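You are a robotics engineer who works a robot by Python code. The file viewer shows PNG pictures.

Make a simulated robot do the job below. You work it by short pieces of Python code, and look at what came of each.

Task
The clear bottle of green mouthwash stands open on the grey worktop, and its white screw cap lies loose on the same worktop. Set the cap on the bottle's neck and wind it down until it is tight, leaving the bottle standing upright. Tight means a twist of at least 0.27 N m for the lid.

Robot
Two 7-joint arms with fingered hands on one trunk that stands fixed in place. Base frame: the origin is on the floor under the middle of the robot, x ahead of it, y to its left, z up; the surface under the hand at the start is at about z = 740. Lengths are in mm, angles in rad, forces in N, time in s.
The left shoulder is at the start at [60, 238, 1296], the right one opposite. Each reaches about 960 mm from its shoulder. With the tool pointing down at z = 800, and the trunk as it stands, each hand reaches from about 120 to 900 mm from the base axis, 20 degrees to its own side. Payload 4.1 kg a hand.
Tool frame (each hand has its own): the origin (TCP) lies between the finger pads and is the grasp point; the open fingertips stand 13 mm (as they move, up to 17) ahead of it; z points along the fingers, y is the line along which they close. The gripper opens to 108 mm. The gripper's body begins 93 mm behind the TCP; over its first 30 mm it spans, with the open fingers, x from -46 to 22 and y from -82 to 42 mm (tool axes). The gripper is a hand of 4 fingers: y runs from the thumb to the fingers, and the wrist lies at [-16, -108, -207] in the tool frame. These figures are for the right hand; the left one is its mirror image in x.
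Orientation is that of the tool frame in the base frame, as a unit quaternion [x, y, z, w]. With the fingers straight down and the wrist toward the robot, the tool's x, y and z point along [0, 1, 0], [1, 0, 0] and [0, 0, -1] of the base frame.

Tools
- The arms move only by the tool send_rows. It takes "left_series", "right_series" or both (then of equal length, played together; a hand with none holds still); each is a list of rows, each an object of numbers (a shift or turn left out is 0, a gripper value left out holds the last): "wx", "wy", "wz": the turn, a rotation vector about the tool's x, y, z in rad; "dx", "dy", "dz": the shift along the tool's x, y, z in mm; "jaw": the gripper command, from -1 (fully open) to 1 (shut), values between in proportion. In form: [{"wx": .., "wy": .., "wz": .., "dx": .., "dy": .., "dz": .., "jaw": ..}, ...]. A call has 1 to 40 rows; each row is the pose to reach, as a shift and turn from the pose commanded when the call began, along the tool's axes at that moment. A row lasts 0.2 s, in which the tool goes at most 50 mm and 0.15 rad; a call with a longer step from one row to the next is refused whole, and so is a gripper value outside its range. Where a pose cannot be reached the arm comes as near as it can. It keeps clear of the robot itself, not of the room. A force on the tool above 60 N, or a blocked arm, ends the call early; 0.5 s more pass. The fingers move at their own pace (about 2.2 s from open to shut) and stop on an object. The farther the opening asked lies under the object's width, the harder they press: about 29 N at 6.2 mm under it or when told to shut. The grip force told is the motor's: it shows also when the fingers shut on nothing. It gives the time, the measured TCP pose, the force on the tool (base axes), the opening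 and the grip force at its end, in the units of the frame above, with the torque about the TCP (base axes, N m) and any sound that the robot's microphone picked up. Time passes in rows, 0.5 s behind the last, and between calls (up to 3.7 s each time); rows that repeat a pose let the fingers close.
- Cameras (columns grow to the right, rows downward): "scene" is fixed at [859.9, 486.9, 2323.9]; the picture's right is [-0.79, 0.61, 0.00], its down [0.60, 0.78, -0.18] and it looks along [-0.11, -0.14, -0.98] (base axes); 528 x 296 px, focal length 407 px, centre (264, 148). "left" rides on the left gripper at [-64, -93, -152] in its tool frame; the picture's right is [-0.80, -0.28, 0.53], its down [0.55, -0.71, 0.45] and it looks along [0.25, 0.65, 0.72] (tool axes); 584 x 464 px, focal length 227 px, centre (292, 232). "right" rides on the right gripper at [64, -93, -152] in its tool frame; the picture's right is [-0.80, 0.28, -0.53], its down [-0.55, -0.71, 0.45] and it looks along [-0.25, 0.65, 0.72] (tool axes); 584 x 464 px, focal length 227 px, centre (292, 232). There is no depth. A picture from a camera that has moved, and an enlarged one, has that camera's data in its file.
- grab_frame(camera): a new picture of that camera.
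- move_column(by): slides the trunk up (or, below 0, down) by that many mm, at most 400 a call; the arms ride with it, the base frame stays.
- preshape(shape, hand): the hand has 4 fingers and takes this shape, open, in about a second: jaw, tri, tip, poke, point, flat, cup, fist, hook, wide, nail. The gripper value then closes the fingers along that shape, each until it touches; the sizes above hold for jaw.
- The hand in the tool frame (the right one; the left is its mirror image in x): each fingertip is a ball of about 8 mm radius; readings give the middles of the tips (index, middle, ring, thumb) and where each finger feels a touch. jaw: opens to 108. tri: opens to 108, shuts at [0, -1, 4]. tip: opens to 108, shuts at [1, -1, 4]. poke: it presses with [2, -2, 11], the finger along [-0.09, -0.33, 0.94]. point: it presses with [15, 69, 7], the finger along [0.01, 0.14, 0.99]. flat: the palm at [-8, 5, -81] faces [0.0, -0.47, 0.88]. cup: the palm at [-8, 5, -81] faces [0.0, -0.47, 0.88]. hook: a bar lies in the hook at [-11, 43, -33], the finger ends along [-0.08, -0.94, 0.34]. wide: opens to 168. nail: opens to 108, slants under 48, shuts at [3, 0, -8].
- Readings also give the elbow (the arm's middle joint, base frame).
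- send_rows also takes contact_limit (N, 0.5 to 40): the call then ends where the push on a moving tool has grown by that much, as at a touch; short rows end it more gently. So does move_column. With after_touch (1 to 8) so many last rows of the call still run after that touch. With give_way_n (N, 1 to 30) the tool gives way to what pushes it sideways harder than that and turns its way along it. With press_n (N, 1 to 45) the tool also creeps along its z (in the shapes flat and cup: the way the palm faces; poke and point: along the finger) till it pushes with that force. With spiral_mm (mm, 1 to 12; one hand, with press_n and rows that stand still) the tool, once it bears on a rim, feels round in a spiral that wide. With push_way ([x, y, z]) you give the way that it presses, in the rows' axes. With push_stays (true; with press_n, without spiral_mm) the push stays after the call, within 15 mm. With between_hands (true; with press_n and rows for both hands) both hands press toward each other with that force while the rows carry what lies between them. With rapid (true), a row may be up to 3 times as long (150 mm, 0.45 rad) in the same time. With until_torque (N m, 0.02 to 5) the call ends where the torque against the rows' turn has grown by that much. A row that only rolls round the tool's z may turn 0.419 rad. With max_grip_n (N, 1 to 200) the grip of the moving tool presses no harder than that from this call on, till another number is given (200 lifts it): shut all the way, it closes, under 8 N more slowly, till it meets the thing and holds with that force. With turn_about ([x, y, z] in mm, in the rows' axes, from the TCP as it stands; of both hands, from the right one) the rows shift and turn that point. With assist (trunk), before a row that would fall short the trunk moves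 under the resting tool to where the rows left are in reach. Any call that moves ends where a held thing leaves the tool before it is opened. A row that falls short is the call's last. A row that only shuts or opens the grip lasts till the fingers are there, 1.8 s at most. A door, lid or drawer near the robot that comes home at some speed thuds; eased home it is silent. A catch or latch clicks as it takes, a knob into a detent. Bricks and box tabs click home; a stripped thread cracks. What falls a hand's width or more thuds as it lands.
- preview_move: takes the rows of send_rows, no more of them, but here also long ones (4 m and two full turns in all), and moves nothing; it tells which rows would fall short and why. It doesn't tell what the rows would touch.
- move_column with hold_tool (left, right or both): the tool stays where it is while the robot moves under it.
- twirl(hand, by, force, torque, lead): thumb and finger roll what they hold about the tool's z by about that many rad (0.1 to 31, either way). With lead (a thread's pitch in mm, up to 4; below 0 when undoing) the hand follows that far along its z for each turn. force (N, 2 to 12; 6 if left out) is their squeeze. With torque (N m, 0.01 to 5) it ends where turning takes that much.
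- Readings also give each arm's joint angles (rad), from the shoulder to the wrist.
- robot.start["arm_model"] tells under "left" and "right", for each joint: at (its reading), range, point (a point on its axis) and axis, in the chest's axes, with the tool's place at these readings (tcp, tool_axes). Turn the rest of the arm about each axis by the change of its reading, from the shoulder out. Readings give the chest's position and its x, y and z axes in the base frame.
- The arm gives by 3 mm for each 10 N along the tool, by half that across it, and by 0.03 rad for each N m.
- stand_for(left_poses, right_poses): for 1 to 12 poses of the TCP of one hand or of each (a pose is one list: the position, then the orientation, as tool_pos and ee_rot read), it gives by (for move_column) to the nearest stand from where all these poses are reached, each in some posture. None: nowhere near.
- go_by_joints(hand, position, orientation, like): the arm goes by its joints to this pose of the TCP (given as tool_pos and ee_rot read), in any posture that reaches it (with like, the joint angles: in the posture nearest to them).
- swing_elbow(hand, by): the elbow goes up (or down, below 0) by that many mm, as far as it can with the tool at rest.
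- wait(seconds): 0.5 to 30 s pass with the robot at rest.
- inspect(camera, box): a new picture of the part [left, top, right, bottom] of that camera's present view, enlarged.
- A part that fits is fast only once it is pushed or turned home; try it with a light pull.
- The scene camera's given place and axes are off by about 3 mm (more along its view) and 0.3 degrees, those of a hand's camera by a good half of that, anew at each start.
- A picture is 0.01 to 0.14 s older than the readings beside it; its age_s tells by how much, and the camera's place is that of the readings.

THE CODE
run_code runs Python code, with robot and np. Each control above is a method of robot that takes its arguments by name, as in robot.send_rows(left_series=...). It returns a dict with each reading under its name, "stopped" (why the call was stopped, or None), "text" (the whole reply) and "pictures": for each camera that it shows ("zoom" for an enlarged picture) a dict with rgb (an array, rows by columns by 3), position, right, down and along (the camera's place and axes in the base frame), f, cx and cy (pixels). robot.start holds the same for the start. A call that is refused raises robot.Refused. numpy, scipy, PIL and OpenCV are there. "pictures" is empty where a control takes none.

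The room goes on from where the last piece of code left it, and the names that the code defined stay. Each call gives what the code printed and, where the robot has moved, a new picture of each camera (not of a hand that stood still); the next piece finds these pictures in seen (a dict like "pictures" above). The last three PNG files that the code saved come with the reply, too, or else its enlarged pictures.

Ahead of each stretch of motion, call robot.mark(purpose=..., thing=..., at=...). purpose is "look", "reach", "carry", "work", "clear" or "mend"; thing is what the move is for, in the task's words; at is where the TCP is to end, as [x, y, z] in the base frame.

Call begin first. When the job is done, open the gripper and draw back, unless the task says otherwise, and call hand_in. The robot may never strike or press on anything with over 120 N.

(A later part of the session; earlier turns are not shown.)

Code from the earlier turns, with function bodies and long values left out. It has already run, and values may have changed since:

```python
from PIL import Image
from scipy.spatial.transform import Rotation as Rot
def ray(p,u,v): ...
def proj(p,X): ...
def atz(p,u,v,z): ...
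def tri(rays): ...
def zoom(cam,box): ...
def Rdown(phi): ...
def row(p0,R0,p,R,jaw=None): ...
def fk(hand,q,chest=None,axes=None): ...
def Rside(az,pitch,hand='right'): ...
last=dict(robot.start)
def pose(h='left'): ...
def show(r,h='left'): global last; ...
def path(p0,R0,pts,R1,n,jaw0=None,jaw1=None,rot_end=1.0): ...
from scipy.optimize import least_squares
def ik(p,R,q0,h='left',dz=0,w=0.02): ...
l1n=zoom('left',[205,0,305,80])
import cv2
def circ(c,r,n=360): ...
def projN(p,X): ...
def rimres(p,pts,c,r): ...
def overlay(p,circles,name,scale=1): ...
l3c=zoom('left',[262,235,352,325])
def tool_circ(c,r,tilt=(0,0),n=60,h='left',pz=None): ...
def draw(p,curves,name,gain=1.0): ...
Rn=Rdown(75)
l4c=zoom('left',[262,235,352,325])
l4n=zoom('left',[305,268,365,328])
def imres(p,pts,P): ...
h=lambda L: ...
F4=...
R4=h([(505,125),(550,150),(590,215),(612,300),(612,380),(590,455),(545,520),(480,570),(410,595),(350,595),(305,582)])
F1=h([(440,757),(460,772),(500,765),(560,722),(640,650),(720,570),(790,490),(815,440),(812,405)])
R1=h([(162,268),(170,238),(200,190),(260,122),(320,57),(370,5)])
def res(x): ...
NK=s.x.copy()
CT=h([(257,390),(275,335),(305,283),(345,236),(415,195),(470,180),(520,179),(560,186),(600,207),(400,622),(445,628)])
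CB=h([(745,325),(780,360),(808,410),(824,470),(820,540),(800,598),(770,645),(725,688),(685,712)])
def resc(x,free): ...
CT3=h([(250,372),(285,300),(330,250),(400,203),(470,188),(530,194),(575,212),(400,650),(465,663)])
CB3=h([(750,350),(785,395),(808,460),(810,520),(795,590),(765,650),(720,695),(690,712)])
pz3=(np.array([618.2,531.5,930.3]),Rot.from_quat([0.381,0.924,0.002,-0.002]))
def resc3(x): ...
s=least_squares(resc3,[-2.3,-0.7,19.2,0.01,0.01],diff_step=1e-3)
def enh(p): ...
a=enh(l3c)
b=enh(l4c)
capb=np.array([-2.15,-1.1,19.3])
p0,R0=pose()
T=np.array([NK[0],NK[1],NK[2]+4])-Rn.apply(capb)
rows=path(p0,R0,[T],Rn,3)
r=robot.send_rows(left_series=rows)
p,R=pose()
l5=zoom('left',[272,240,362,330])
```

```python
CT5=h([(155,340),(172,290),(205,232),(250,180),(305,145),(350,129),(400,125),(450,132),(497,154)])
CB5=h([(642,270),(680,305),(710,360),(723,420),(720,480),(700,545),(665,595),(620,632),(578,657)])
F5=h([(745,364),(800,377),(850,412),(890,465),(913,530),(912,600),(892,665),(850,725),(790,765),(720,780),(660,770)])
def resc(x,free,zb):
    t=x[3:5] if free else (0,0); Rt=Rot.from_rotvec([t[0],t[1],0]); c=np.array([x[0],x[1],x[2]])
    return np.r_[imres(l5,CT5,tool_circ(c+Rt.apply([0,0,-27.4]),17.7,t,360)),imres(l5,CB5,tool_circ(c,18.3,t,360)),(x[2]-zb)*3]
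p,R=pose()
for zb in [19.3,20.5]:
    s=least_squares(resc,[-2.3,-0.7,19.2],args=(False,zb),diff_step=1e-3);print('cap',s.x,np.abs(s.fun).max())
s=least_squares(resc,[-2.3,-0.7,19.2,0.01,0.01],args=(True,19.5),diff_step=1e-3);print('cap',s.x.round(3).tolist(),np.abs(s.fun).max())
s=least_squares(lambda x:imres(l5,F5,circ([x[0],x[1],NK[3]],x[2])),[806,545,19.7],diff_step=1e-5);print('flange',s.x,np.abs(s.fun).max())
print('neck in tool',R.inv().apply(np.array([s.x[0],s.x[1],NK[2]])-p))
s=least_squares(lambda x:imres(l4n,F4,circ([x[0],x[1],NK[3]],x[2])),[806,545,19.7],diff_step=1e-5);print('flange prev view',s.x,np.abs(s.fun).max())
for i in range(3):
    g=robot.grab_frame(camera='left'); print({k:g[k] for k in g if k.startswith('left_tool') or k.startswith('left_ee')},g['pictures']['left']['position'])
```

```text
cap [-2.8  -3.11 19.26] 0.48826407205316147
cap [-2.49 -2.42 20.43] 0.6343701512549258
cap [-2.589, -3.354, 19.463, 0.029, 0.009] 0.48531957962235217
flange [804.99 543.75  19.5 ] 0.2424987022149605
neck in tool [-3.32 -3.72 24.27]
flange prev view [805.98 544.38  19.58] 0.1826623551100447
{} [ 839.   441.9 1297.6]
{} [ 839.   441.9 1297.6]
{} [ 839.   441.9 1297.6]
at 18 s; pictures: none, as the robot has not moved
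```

```python
rows=[dict(dx=-0.6,dy=-0.8,dz=1.5)]+[dict(dx=-0.6,dy=-0.8,dz=1.5+1.75*i) for i in range(1,17)]
r=robot.send_rows(left_series=rows,contact_limit=3); show(r)
p,R=pose();print('neck in tool',R.inv().apply(NK[:3]-p))
capb=np.array([-2.7,-2.9,19.5])
l6=zoom('left',[272,240,362,330])
draw(l6,[(tool_circ(capb,18.3),(0,255,0)),(tool_circ(capb-[0,0,27.4],17.7),(0,255,0)),(circ([805.3,544,NK[3]],19.5,60),(255,0,0))],'o1.png',1.5)
```

```text
t 22.2 stopped stopped in row 17 (left hand): the force on the tool changed by as much as was asked; the commanded pose now lies on the row's line, as far along as the tool got
left pos [803.6, 547.3, 1119.3] phi 75.2 z [0.002, -0.002, -1.0] F [-0.9, -1.3, -0.9] T [0.05, -0.04, 0.01] open 26.2 grip 20.4
 tips [[-9.4, 19.9, 3.0], [9.0, 18.3, 4.3], [27.0, -4.0, -71.0], [1.9, -25.2, 3.1]] q [1.356, 0.946, -1.316, 0.939, 1.002, -1.499, 1.623] elbow [409.4, 446.7, 1315.5]
  ['left_touch: [[-8.4, 15.5, 3.9], [6.0, 13.8, 4.3], -, [1.2, -20.1, 3.1]]', "left joints allow a turn about the tool's z of: [1.745, -0.175]", "stopped in row 17 (left hand): the force on the tool changed by as much as was asked; the commanded pose now lies on the row's line, as far along as the tool got"]
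neck in tool [-2.93 -1.88 -4.24]
5.15 times; it has an f, cx and cy of its own {'position': array([ 841.6,  441.4, 1271.4]), 'right': array([ 0.7 , -0.48, -0.53]), 'down': array([-0.71, -0.54, -0.45]), 'along': array([-0.07,  0.69, -0.72]), 'f': 1170.1, 'cx': 163.1, 'cy': -41.2, 'age_s': 0.036} (464, 584, 3)
at 22 s; pictures: scene, left, o1.png
```

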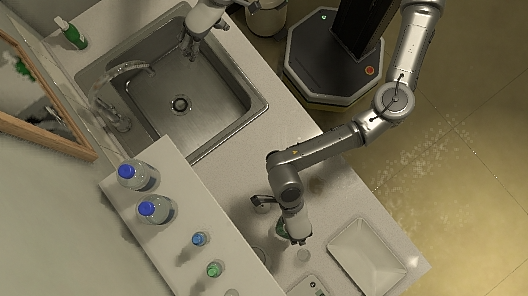

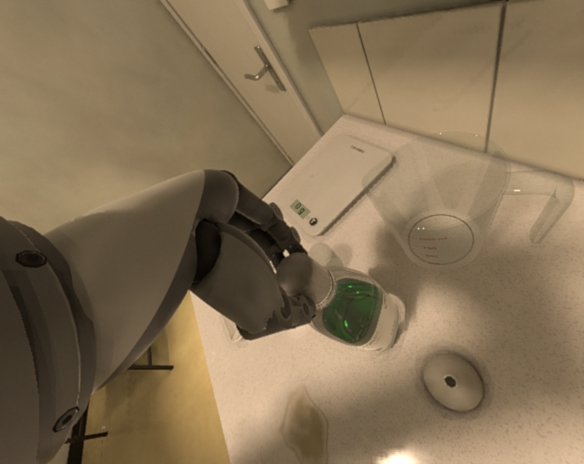

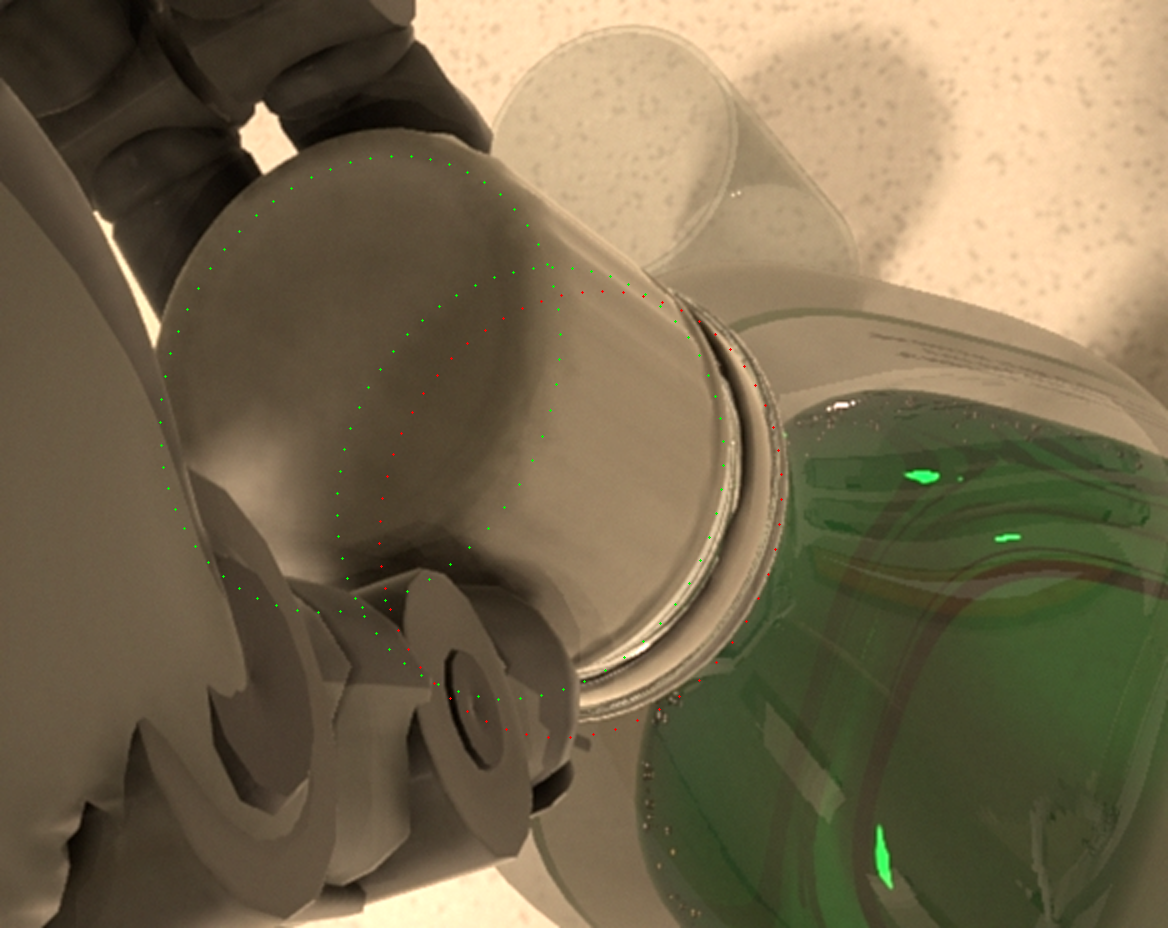

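```python
L6=seen['left']; S6=zoom('scene',[260,200,320,260])
robot.mark(purpose="work",thing="white screw cap",at=[804,546,1118])
axis=[-2.8,-2.3,0]
angs=np.linspace(0,1.6,9)[1:]
rows=[dict(wz=float(a)) for a in angs]
r=robot.send_rows(left_series=rows,turn_about=axis,press_n=7,until_torque=0.2); show(r)
l7=zoom('left',[272,240,392,360]); S7=zoom('scene',[260,200,320,260])
```

```text
4.93 times; it has an f, cx and cy of its own {'position': array([ 859.9,  486.9, 2323.9]), 'right': array([-0.79,  0.61,  0.  ]), 'down': array([ 0.6 ,  0.78, -0.18]), 'along': array([-0.11, -0.14, -0.98]), 'f': 2006.0, 'cx': 135.7, 'cy': -256.5, 'age_s': 0.047} (296, 528, 3)
t 24.3 stopped None
left pos [808.5, 546.6, 1117.4] phi -16.3 z [0.005, -0.004, -1.0] F [0.2, -0.1, 7.3] T [-0.03, -0.04, 0.0] open 23.7 grip 28.9
 tips [[-10.1, 19.2, 4.2], [9.1, 18.0, 2.6], [27.0, -4.0, -71.0], [2.4, -24.5, 2.7]] q [1.25, 1.075, -0.998, 0.827, 1.672, -1.04, -0.335] elbow [372.9, 496.4, 1311.6]
  ['left_touch: [[-10.3, 16.1, 4.6], [6.0, 14.0, 6.8], -, [0.5, -18.8, 2.0]]', "left joints allow a turn about the tool's z of: [0.0, -1.745]"]
3.87 times; it has an f, cx and cy of its own {'position': array([ 700.1,  512.8, 1267.4]), 'right': array([-0.49, -0.69, -0.53]), 'down': array([-0.52,  0.72, -0.45]), 'along': array([ 0.7 ,  0.05, -0.72]), 'f': 877.6, 'cx': 137.3, 'cy': -30.9, 'age_s': 0.045} (464, 584, 3)
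4.93 times; it has an f, cx and cy of its own {'position': array([ 859.9,  486.9, 2323.9]), 'right': array([-0.79,  0.61,  0.  ]), 'down': array([ 0.6 ,  0.78, -0.18]), 'along': array([-0.11, -0.14, -0.98]), 'f': 2006.0, 'cx': 135.7, 'cy': -256.5, 'age_s': 0.09} (296, 528, 3)
at 24 s; pictures: scene, left, 073_zoom.png, 075_zoom.png, 076_zoom.png
```

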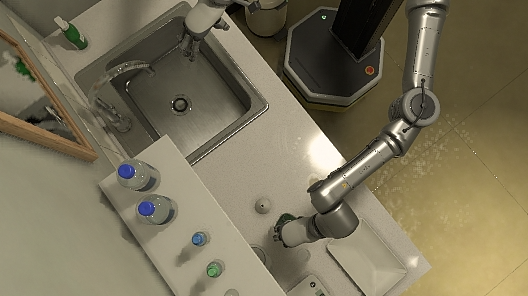

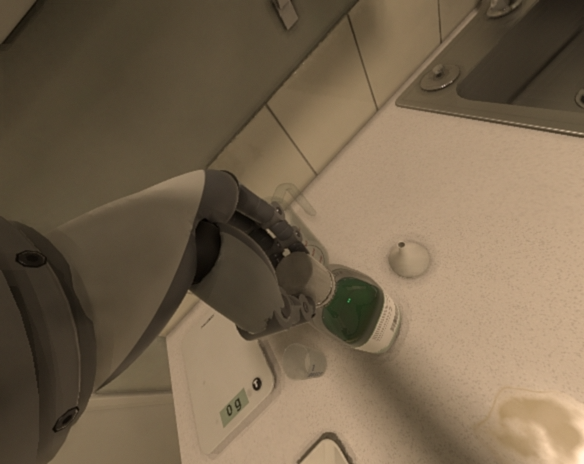

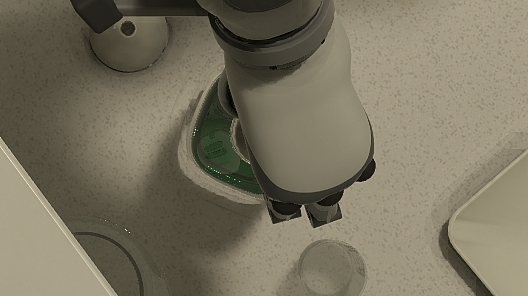

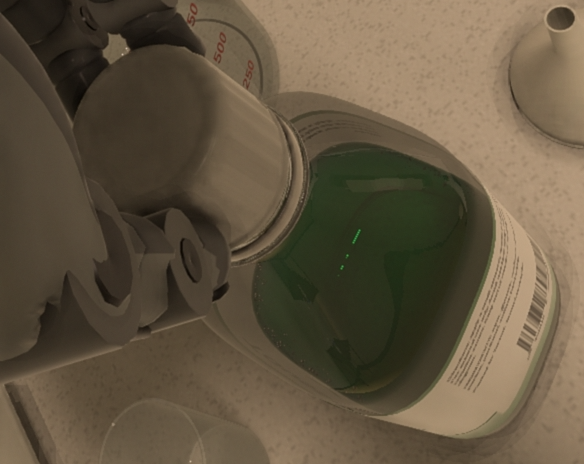

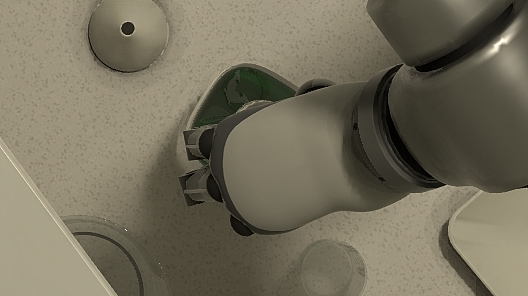

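```python
def regrip(back=1.6,lift=1.5,n=4,dxy=(0,0)):
    rows=[dict(dz=-lift,jaw=0.08)]
    rows=[dict(jaw=0.08)]
    for i in range(1,n+1):
        rows.append(dict(wz=-back*i/n,dz=-lift*min(1,i/2),dx=dxy[0]*i/n,dy=dxy[1]*i/n))
    rows.append(dict(rows[-1],jaw=1.0))
    r=robot.send_rows(left_series=rows,turn_about=axis); show(r); return r
l7c=zoom('left',[272,240,362,330])
r=regrip()
l8c=zoom('left',[272,240,362,330])
Image.fromarray(np.clip(np.hstack([l6['rgb'][:,60:524],l7c['rgb'][:,60:524],l8c['rgb'][:,60:524]])*1.5,0,255).astype(np.uint8)).save('o1.png')
```

```text
5.15 times; it has an f, cx and cy of its own {'position': array([ 700.1,  512.8, 1267.4]), 'right': array([-0.49, -0.69, -0.53]), 'down': array([-0.52,  0.72, -0.45]), 'along': array([ 0.7 ,  0.05, -0.72]), 'f': 1170.1, 'cx': 163.1, 'cy': -41.2, 'age_s': 0.045} (464, 584, 3)
t 28.9 stopped None
left pos [802.2, 548.1, 1115.7] phi 75.1 z [0.004, -0.001, -1.0] F [0.6, 0.7, 0.6] T [0.0, 0.05, 0.0] open 31.8 grip 11.3
 tips [[-10.0, 21.3, 3.2], [8.7, 16.4, 5.0], [27.5, -8.0, -59.1], [2.2, -31.0, 3.8]] q [1.309, 0.925, -1.189, 0.923, 0.908, -1.539, 1.588] elbow [411.4, 447.0, 1298.2]
  ['left_touch: [-, [5.9, 10.1, 5.1], -, [0.2, -23.5, 3.4]]', "left joints allow a turn about the tool's z of: [1.745, -0.175]"]
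5.15 times; it has an f, cx and cy of its own {'position': array([ 840.9,  439.7, 1268.3]), 'right': array([ 0.7 , -0.48, -0.53]), 'down': array([-0.71, -0.54, -0.45]), 'along': array([-0.07,  0.69, -0.72]), 'f': 1170.1, 'cx': 163.1, 'cy': -41.2, 'age_s': 0.047} (464, 584, 3)
at 29 s; pictures: scene, left, o1.png
```

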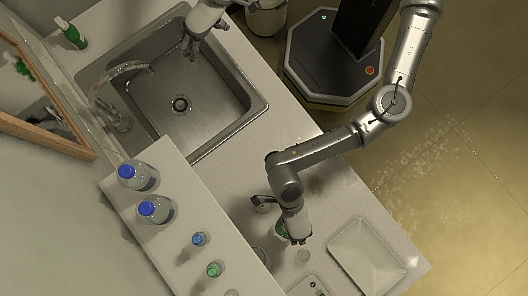

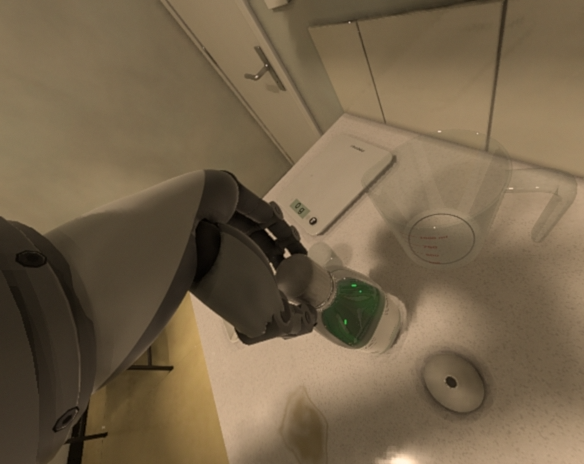

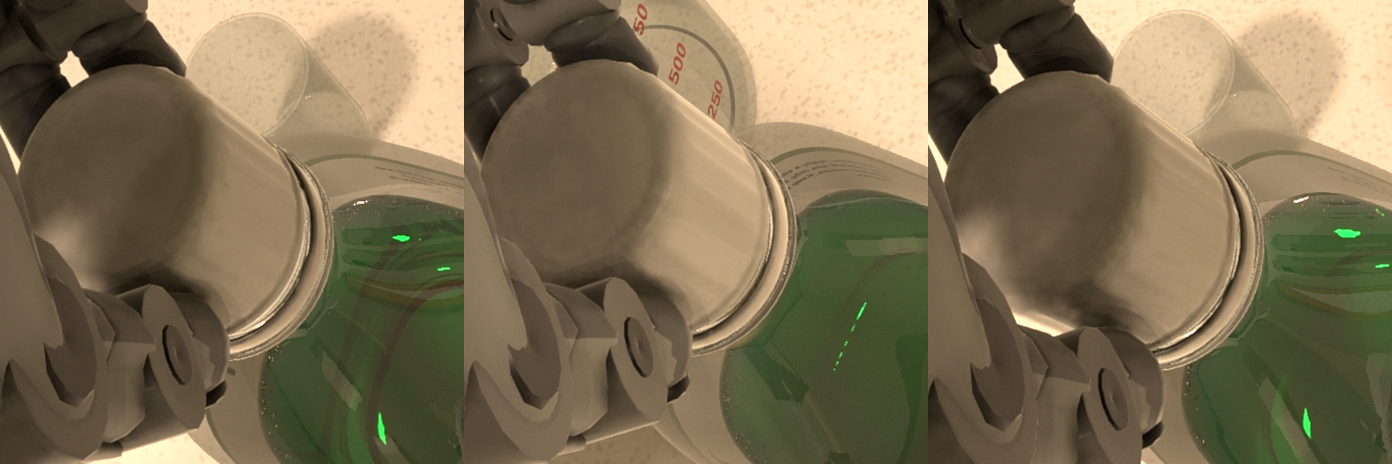

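```python
g=robot.grab_frame(camera='left'); print(g['text'])
l8=zoom('left',[272,240,362,330])
draw(l8,[(tool_circ([-2.8,-4.5,17.5],18.3),(0,255,0)),(tool_circ([-2.8,-4.5,17.5-27.4],17.7),(0,255,0)),(circ([805.3,544,NK[3]],19.5,60),(255,0,0))],'o1.png',1.5)
```

```text
taken
5.15 times; it has an f, cx and cy of its own {'position': array([ 840.9,  439.7, 1268.3]), 'right': array([ 0.7 , -0.48, -0.53]), 'down': array([-0.71, -0.54, -0.45]), 'along': array([-0.07,  0.69, -0.72]), 'f': 1170.1, 'cx': 163.1, 'cy': -41.2, 'age_s': 0.047} (464, 584, 3)
at 29 s; pictures: o1.png
```

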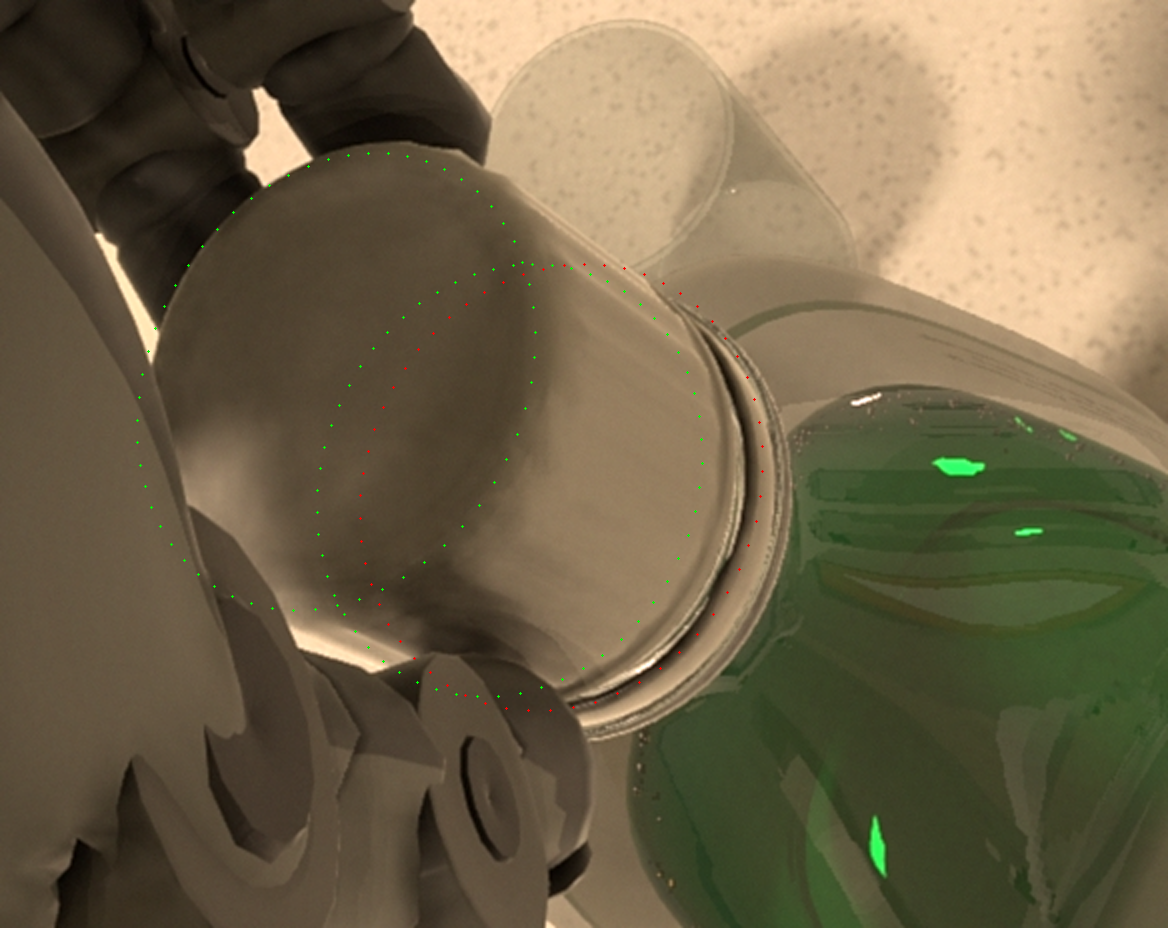

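```python
axis=[-3.0,-3.5,0]
rows=[dict(dx=-1.0,dy=-1.0,jaw=1.0)]+[dict(dx=-1.0,dy=-1.0,wz=float(a)) for a in np.linspace(0,1.6,9)[1:]]
r=robot.send_rows(left_series=rows,turn_about=axis,press_n=12,until_torque=0.15); show(r)
l9=zoom('left',[272,240,392,360]); S9=zoom('scene',[260,200,320,260])
```

```text
t 31.2 stopped None
left pos [811.0, 542.6, 1113.2] phi -16.5 z [0.007, 0.0, -1.0] F [0.5, 1.8, 11.0] T [-0.03, 0.04, 0.06] open 24.7 grip 29.5
 tips [[-9.8, 20.0, 4.4], [10.5, 15.0, 3.2], [26.6, -4.7, -71.2], [2.3, -24.8, 1.3]] q [1.216, 1.056, -0.906, 0.836, 1.597, -1.065, -0.326] elbow [372.2, 494.2, 1297.4]
  ['left_touch: [[-8.1, 15.0, 3.7], [6.7, 11.2, 4.9], -, [-0.2, -21.8, 1.3]]', "left joints allow a turn about the tool's z of: [0.0, -1.745]"]
3.87 times; it has an f, cx and cy of its own {'position': array([ 702. ,  508.1, 1263. ]), 'right': array([-0.49, -0.68, -0.54]), 'down': array([-0.52,  0.73, -0.45]), 'along': array([ 0.7 ,  0.05, -0.71]), 'f': 877.6, 'cx': 137.3, 'cy': -30.9, 'age_s': 0.024} (464, 584, 3)
4.93 times; it has an f, cx and cy of its own {'position': array([ 859.9,  486.9, 2323.9]), 'right': array([-0.79,  0.61,  0.  ]), 'down': array([ 0.6 ,  0.78, -0.18]), 'along': array([-0.11, -0.14, -0.98]), 'f': 2006.0, 'cx': 135.7, 'cy': -256.5, 'age_s': 0.069} (296, 528, 3)
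at 31 s; pictures: scene, left, 085_zoom.png, 086_zoom.png
```

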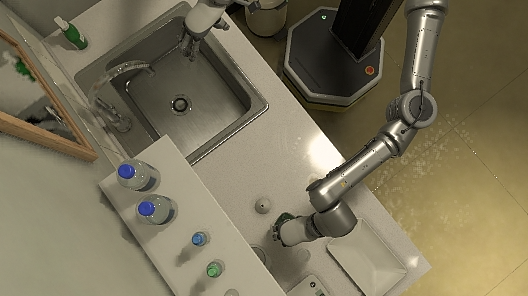

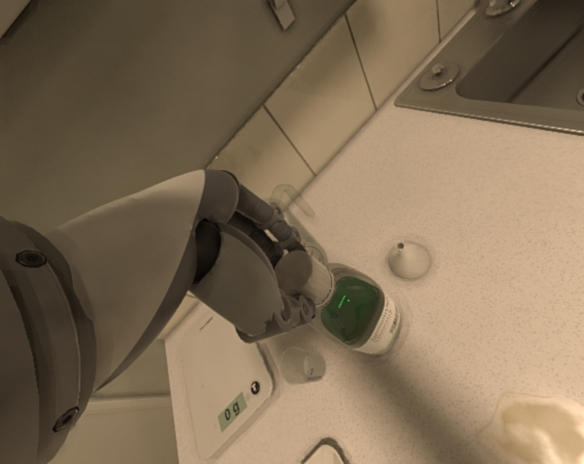

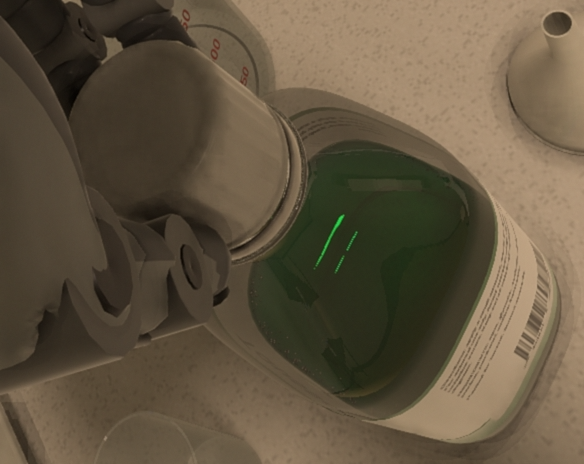

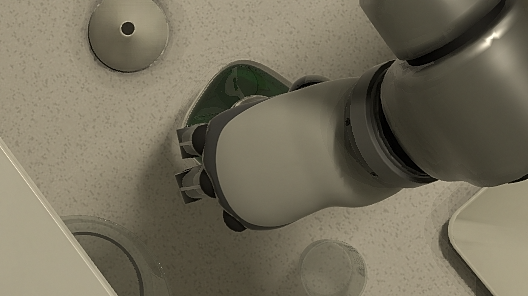

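```python
cc=np.array([-3.5,-2.3,0.]); NA=np.array([805.4,544.2,0])
def regrip2(phi_to,z,first_shift=None,n=4):
    p0,R0=pose(); ph0=np.degrees(np.arctan2(R0.as_matrix()[1,1],R0.as_matrix()[0,1]))
    rows=[]
    def P(ph,zz): 
        q=NA-Rdown(ph).apply(cc); q[2]=zz; return q
    def rr(ph,zz,extra,jaw=None):
        d=R0.inv().apply(P(ph,zz)-p0+[0,0,extra]); 
        o=dict(dx=float(d[0]),dy=float(d[1]),dz=float(d[2]),wz=float(-np.radians(ph-ph0)))
        if jaw is not None:o['jaw']=jaw
        return o
    spring=last['left_contact_force'][2]*0.3
    rows.append(rr(ph0,p0[2],spring))
    rows.append(dict(rows[-1],jaw=0.08))
    for i in range(1,n+1):
        rows.append(rr(ph0+(phi_to-ph0)*i/n,p0[2]+(z-p0[2])*i/n,spring))
    return rows
rows=regrip2(75,1117.5); print(np.array([[r[k] for k in('dx','dy','dz','wz')] for r in rows]))
r=robot.send_rows(left_series=rows); show(r)
l10=zoom('left',[272,240,362,330]); S10=zoom('scene',[260,200,320,260])
draw(l10,[(tool_circ(cc+[0,0,19],18.3),(0,255,0)),(tool_circ(cc+[0,0,19-27.4],17.7),(0,255,0)),(circ([805.4,544.2,NK[3]],19.5,60),(255,0,0))],'o1.png',1.5)
Image.fromarray(np.hstack([S6['rgb'],S10['rgb']])).save('o2.png')
```

```text
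[[ 3.45 -3.5  -3.32 -0.  ]
 [ 3.45 -3.5  -3.32 -0.  ]
 [ 4.07 -5.04 -4.4  -0.4 ]
 [ 4.05 -6.69 -5.49 -0.8 ]
 [ 3.38 -8.2  -6.57 -1.2 ]
 [ 2.17 -9.33 -7.66 -1.6 ]]
Traceback (most recent call last):
  File "code26", line 20, in <module>
    r=robot.send_rows(left_series=rows); show(r)
Refused: row 4 steps farther than a row can; nothing moved
at 31 s; pictures: scene
```

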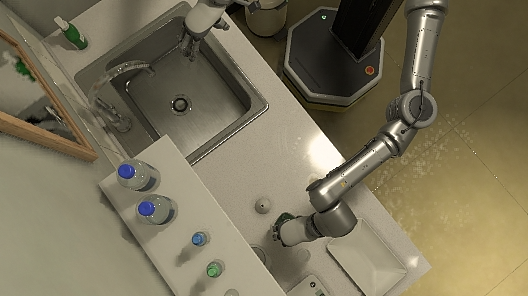

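```python
def regrip3(phi_to,z,n=4,shift=None):
    p0,R0=pose(); ph0=np.degrees(np.arctan2(R0.as_matrix()[1,1],R0.as_matrix()[0,1]))
    spring=max(0,last['left_contact_force'][2])*0.3
    if shift is None:
        d=R0.inv().apply(np.r_[(NA-p0-R0.apply(cc))[:2],0])
    else: d=shift
    b=dict(dx=float(d[0]),dy=float(d[1]))
    up=z-p0[2]
    rows=[dict(b,dz=-spring),dict(b,dz=-spring,jaw=0.08)]
    for i in range(1,n+1):
        rows.append(dict(b,dz=float(-spring-up*i/n),wz=float(-np.radians(phi_to-ph0)*i/n)))
    return rows
rows=regrip3(75,1116.8,shift=[3.2,-3.0]); print(np.array([[r.get(k,0) for k in('dx','dy','dz','wz')] for r in rows]))
r=robot.send_rows(left_series=rows,turn_about=cc.tolist()); show(r)
l10=zoom('left',[272,240,362,330]); S10=zoom('scene',[260,200,320,260])
draw(l10,[(tool_circ(cc+[0,0,19],18.3),(0,255,0)),(tool_circ(cc+[0,0,19-27.4],17.7),(0,255,0)),(circ([805.4,544.2,NK[3]],19.5,60),(255,0,0))],'o1.png',1.5)
Image.fromarray(np.hstack([S6['rgb'],S10['rgb']])).save('o2.png')
```

```text
[[ 3.2 -3.  -3.3  0. ]
 [ 3.2 -3.  -3.3  0. ]
 [ 3.2 -3.  -4.2 -0.4]
 [ 3.2 -3.  -5.1 -0.8]
 [ 3.2 -3.  -6.  -1.2]
 [ 3.2 -3.  -6.9 -1.6]]
t 33.9 stopped None
left pos [802.7, 547.4, 1112.4] phi 75.1 z [0.002, -0.002, -1.0] F [-0.1, 0.5, 0.1] T [0.03, -0.02, 0.0] open 49.7 grip 0.1
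 tips [[-10.9, 32.6, 3.4], [9.9, 32.1, 3.6], [28.0, -6.6, -59.4], [2.9, -33.0, 3.3]] q [1.257, 0.899, -1.059, 0.913, 0.812, -1.571, 1.55] elbow [411.4, 445.5, 1281.0]
  ["left joints allow a turn about the tool's z of: [1.745, -0.175]"]
5.15 times; it has an f, cx and cy of its own {'position': array([ 841. ,  443.6, 1265.3]), 'right': array([ 0.7 , -0.48, -0.53]), 'down': array([-0.71, -0.54, -0.45]), 'along': array([-0.07,  0.69, -0.72]), 'f': 1170.1, 'cx': 163.1, 'cy': -41.2, 'age_s': 0.043} (464, 584, 3)
4.93 times; it has an f, cx and cy of its own {'position': array([ 859.9,  486.9, 2323.9]), 'right': array([-0.79,  0.61,  0.  ]), 'down': array([ 0.6 ,  0.78, -0.18]), 'along': array([-0.11, -0.14, -0.98]), 'f': 2006.0, 'cx': 135.7, 'cy': -256.5, 'age_s': 0.088} (296, 528, 3)
at 34 s; pictures: scene, left, o1.png, o2.png
```

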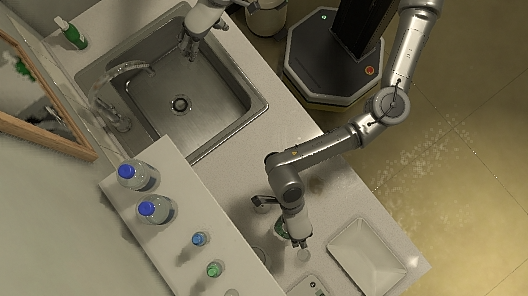

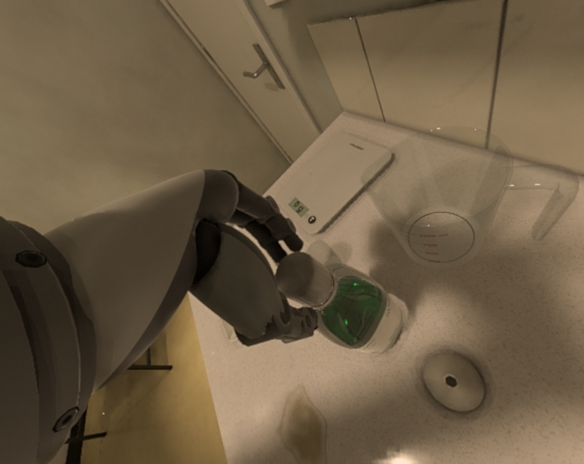

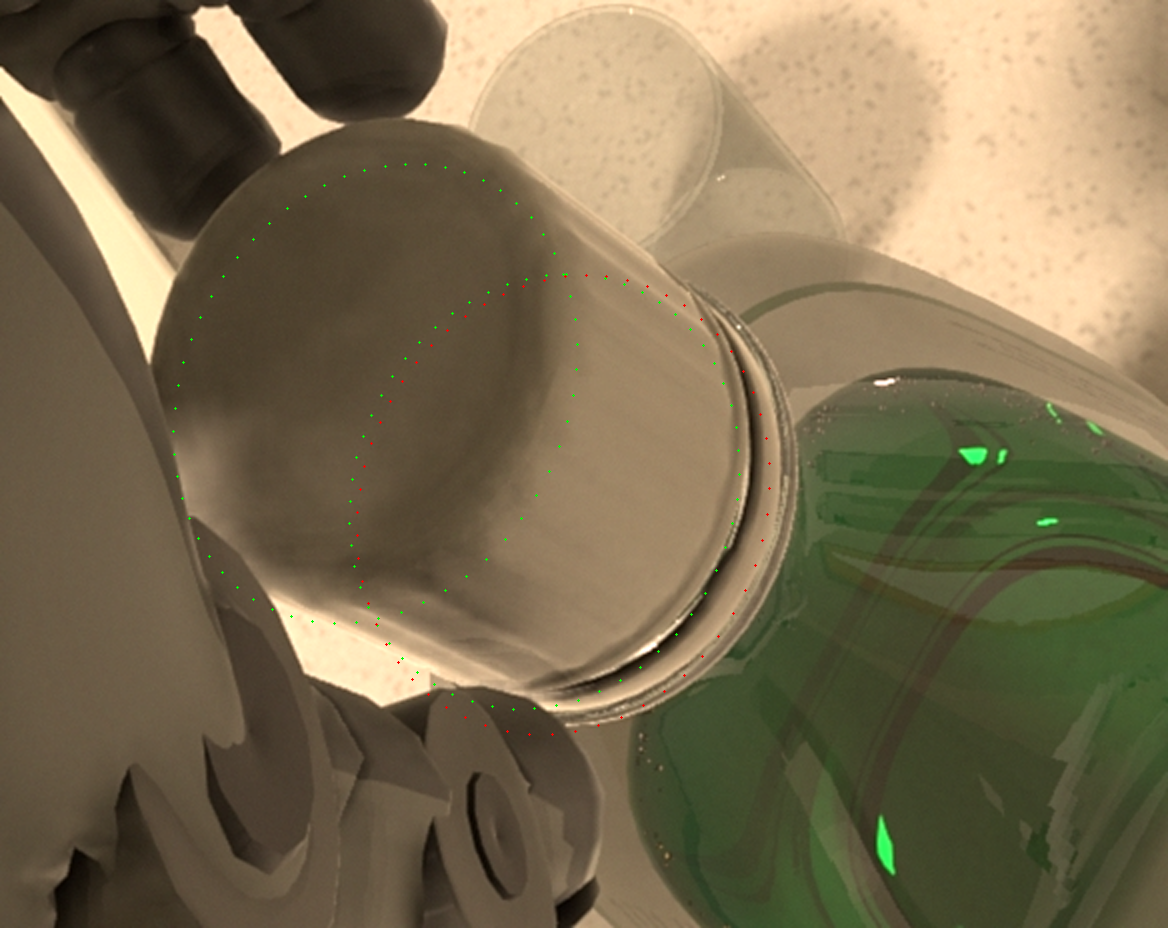

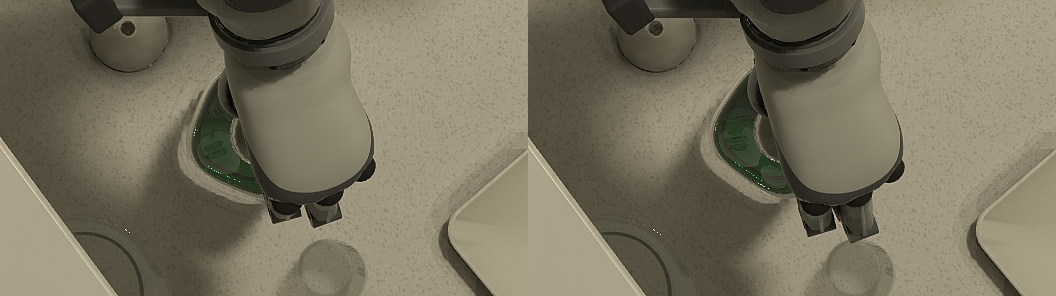

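```python
F10=h([(700,287),(750,335),(785,400),(798,470),(788,550),(755,625),(700,685),(640,716),(580,726)])
s=least_squares(lambda x:imres(l10,F10,circ([x[0],x[1],NK[3]],19.55)),[806,545],diff_step=1e-5);print('flange',s.x,np.abs(s.fun).max())
p,R=pose(); nt=R.inv().apply(np.array([s.x[0],s.x[1],NK[2]])-p); print('neck in tool',nt)
d=nt[:2]-cc[:2]; print(d)
b=dict(dx=float(np.clip(d[0],-3,3)),dy=float(np.clip(d[1],-3,3)),dz=-5.0)
r=robot.send_rows(left_series=[b,dict(b,jaw=1.0),dict(b,jaw=1.0)]); show(r)
if r['left_finger_force']>18:
    rows=[dict(wz=float(a)) for a in np.linspace(0,1.6,11)[1:]]
    r=robot.send_rows(left_series=rows,turn_about=cc.tolist(),press_n=14,until_torque=0.15); show(r)
l11=zoom('left',[272,240,392,360]); S11=zoom('scene',[260,200,320,260])
```

```text
flange [807.55 542.85] 0.2688929400281428
neck in tool [ -5.88  -3.16 -11.13]
[-2.38 -0.86]
t 36.4 stopped None
left pos [803.5, 547.0, 1116.7] phi 74.9 z [-0.004, 0.001, -1.0] F [-0.4, 0.5, -0.4] T [0.01, 0.02, 0.0] open 26.0 grip 20.4
 tips [[-10.2, 18.5, 3.5], [9.3, 13.1, 3.0], [26.6, -6.6, -65.3], [1.3, -27.4, 3.2]] q [1.269, 0.89, -1.063, 0.895, 0.812, -1.574, 1.538] elbow [413.1, 441.4, 1284.5]
  ['left_mean force: [-0.03, 0.26, 0.22]', 'left_touch: [[-8.8, 13.1, 4.9], [5.2, 8.9, 5.3], -, [0.7, -21.8, 2.7]]', 'right_mean force: [-0.03, 0.11, 0.38]', "left joints allow a turn about the tool's z of: [1.745, -0.175]"]
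t 38.9 stopped None
left pos [811.0, 544.1, 1113.6] phi -16.6 z [0.011, -0.002, -1.0] F [0.3, -3.2, 12.6] T [-0.08, 0.0, 0.06] open 22.2 grip 28.9
 tips [[-9.0, 19.3, 4.1], [9.7, 12.2, 2.6], [27.1, -5.1, -70.4], [1.8, -24.4, 2.3]] q [1.187, 1.03, -0.805, 0.819, 1.527, -1.103, -0.342] elbow [377.8, 486.6, 1291.2]
  ['left_touch: [[-7.6, 15.3, 3.9], [5.8, 7.7, 6.2], -, [-1.1, -20.1, 1.5]]', "left joints allow a turn about the tool's z of: [0.0, -1.745]"]
3.87 times; it has an f, cx and cy of its own {'position': array([ 701. ,  509.7, 1264.5]), 'right': array([-0.49, -0.69, -0.54]), 'down': array([-0.52,  0.73, -0.45]), 'along': array([ 0.7 ,  0.05, -0.71]), 'f': 877.6, 'cx': 137.3, 'cy': -30.9, 'age_s': 0.023} (464, 584, 3)
4.93 times; it has an f, cx and cy of its own {'position': array([ 859.9,  486.9, 2323.9]), 'right': array([-0.79,  0.61,  0.  ]), 'down': array([ 0.6 ,  0.78, -0.18]), 'along': array([-0.11, -0.14, -0.98]), 'f': 2006.0, 'cx': 135.7, 'cy': -256.5, 'age_s': 0.101} (296, 528, 3)
at 39 s; pictures: scene, left, 096_zoom.png, 097_zoom.png
```

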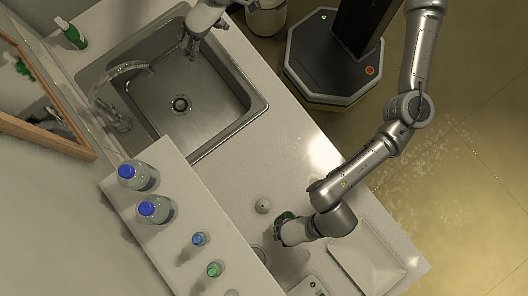

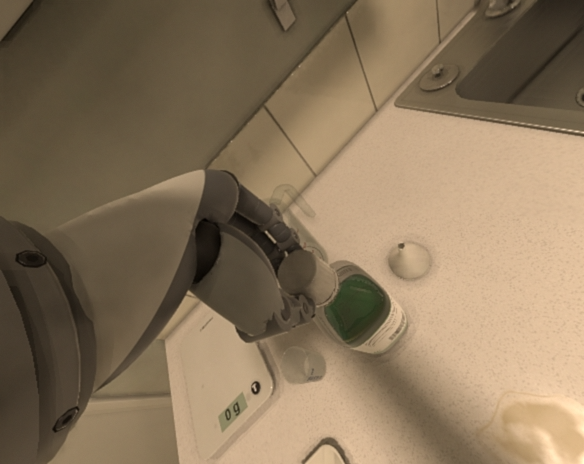

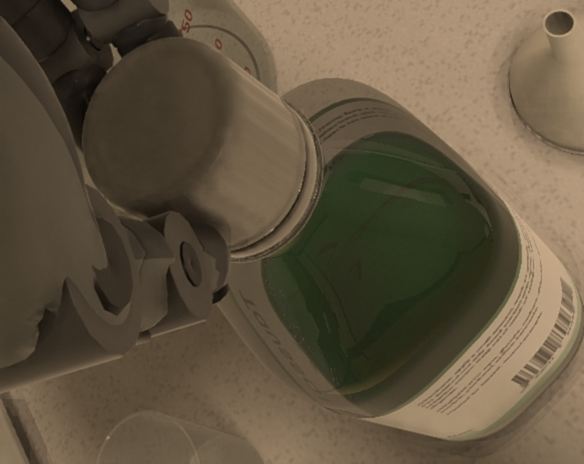

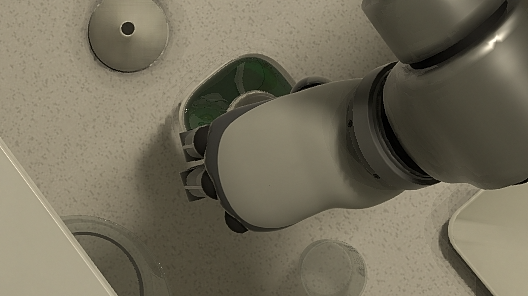

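```python
rows=[dict(dx=-1.2,dy=0.3,dz=-5.0),dict(dx=-1.2,dy=0.3,dz=-5.0,jaw=-0.04),dict(dx=-7.0,dy=-1.2,dz=-8.5,wz=-0.14)]
rows+=[dict(dx=-7.0,dy=-1.2,dz=-8.5,wz=float(a)) for a in np.linspace(-0.14,-1.55,5)[1:]]
r=robot.send_rows(left_series=rows,turn_about=[0,-1.5,0]); show(r)
cc=np.array([0,-1.5,0.])
l12=zoom('left',[272,240,362,330]); l12b=zoom('left',[280,230,430,380]); S12=zoom('scene',[260,200,320,260])
draw(l12,[(tool_circ(cc+[0,0,19],18.3),(0,255,0)),(tool_circ(cc+[0,0,19-27.4],17.7),(0,255,0)),(circ([805.4,540,NK[3]],19.5,60),(255,0,0))],'o1.png',1.5)
Image.fromarray(np.hstack([S6['rgb'],S12['rgb']])).save('o2.png')
Image.fromarray(l12b['rgb']).save('o3.png')
```

```text
t 42.1 stopped None
left pos [805.4, 541.5, 1114.2] phi 72.4 z [0.005, -0.007, -1.0] F [-0.4, -0.7, 0.3] T [-0.01, -0.01, -0.01] open 56.8 grip 0.0
 tips [[-9.4, 36.2, 4.2], [10.6, 35.8, 4.6], [27.3, -8.8, -60.0], [2.5, -36.8, 2.9]] q [1.232, 0.887, -0.998, 0.923, 0.768, -1.566, 1.506] elbow [411.3, 446.9, 1279.0]
  ["left joints allow a turn about the tool's z of: [1.745, -0.349]"]
5.15 times; it has an f, cx and cy of its own {'position': array([ 837.8,  434.1, 1267.1]), 'right': array([ 0.68, -0.51, -0.53]), 'down': array([-0.73, -0.51, -0.45]), 'along': array([-0.04,  0.69, -0.72]), 'f': 1170.1, 'cx': 163.1, 'cy': -41.2, 'age_s': 0.038} (464, 584, 3)
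3.09 times; it has an f, cx and cy of its own {'position': array([ 837.8,  434.1, 1267.1]), 'right': array([ 0.68, -0.51, -0.53]), 'down': array([-0.73, -0.51, -0.45]), 'along': array([-0.04,  0.69, -0.72]), 'f': 702.1, 'cx': 97.1, 'cy': 6.2, 'age_s': 0.038} (464, 584, 3)
4.93 times; it has an f, cx and cy of its own {'position': array([ 859.9,  486.9, 2323.9]), 'right': array([-0.79,  0.61,  0.  ]), 'down': array([ 0.6 ,  0.78, -0.18]), 'along': array([-0.11, -0.14, -0.98]), 'f': 2006.0, 'cx': 135.7, 'cy': -256.5, 'age_s': 0.05} (296, 528, 3)
at 42 s; pictures: scene, left, o1.png, o2.png, o3.png
```

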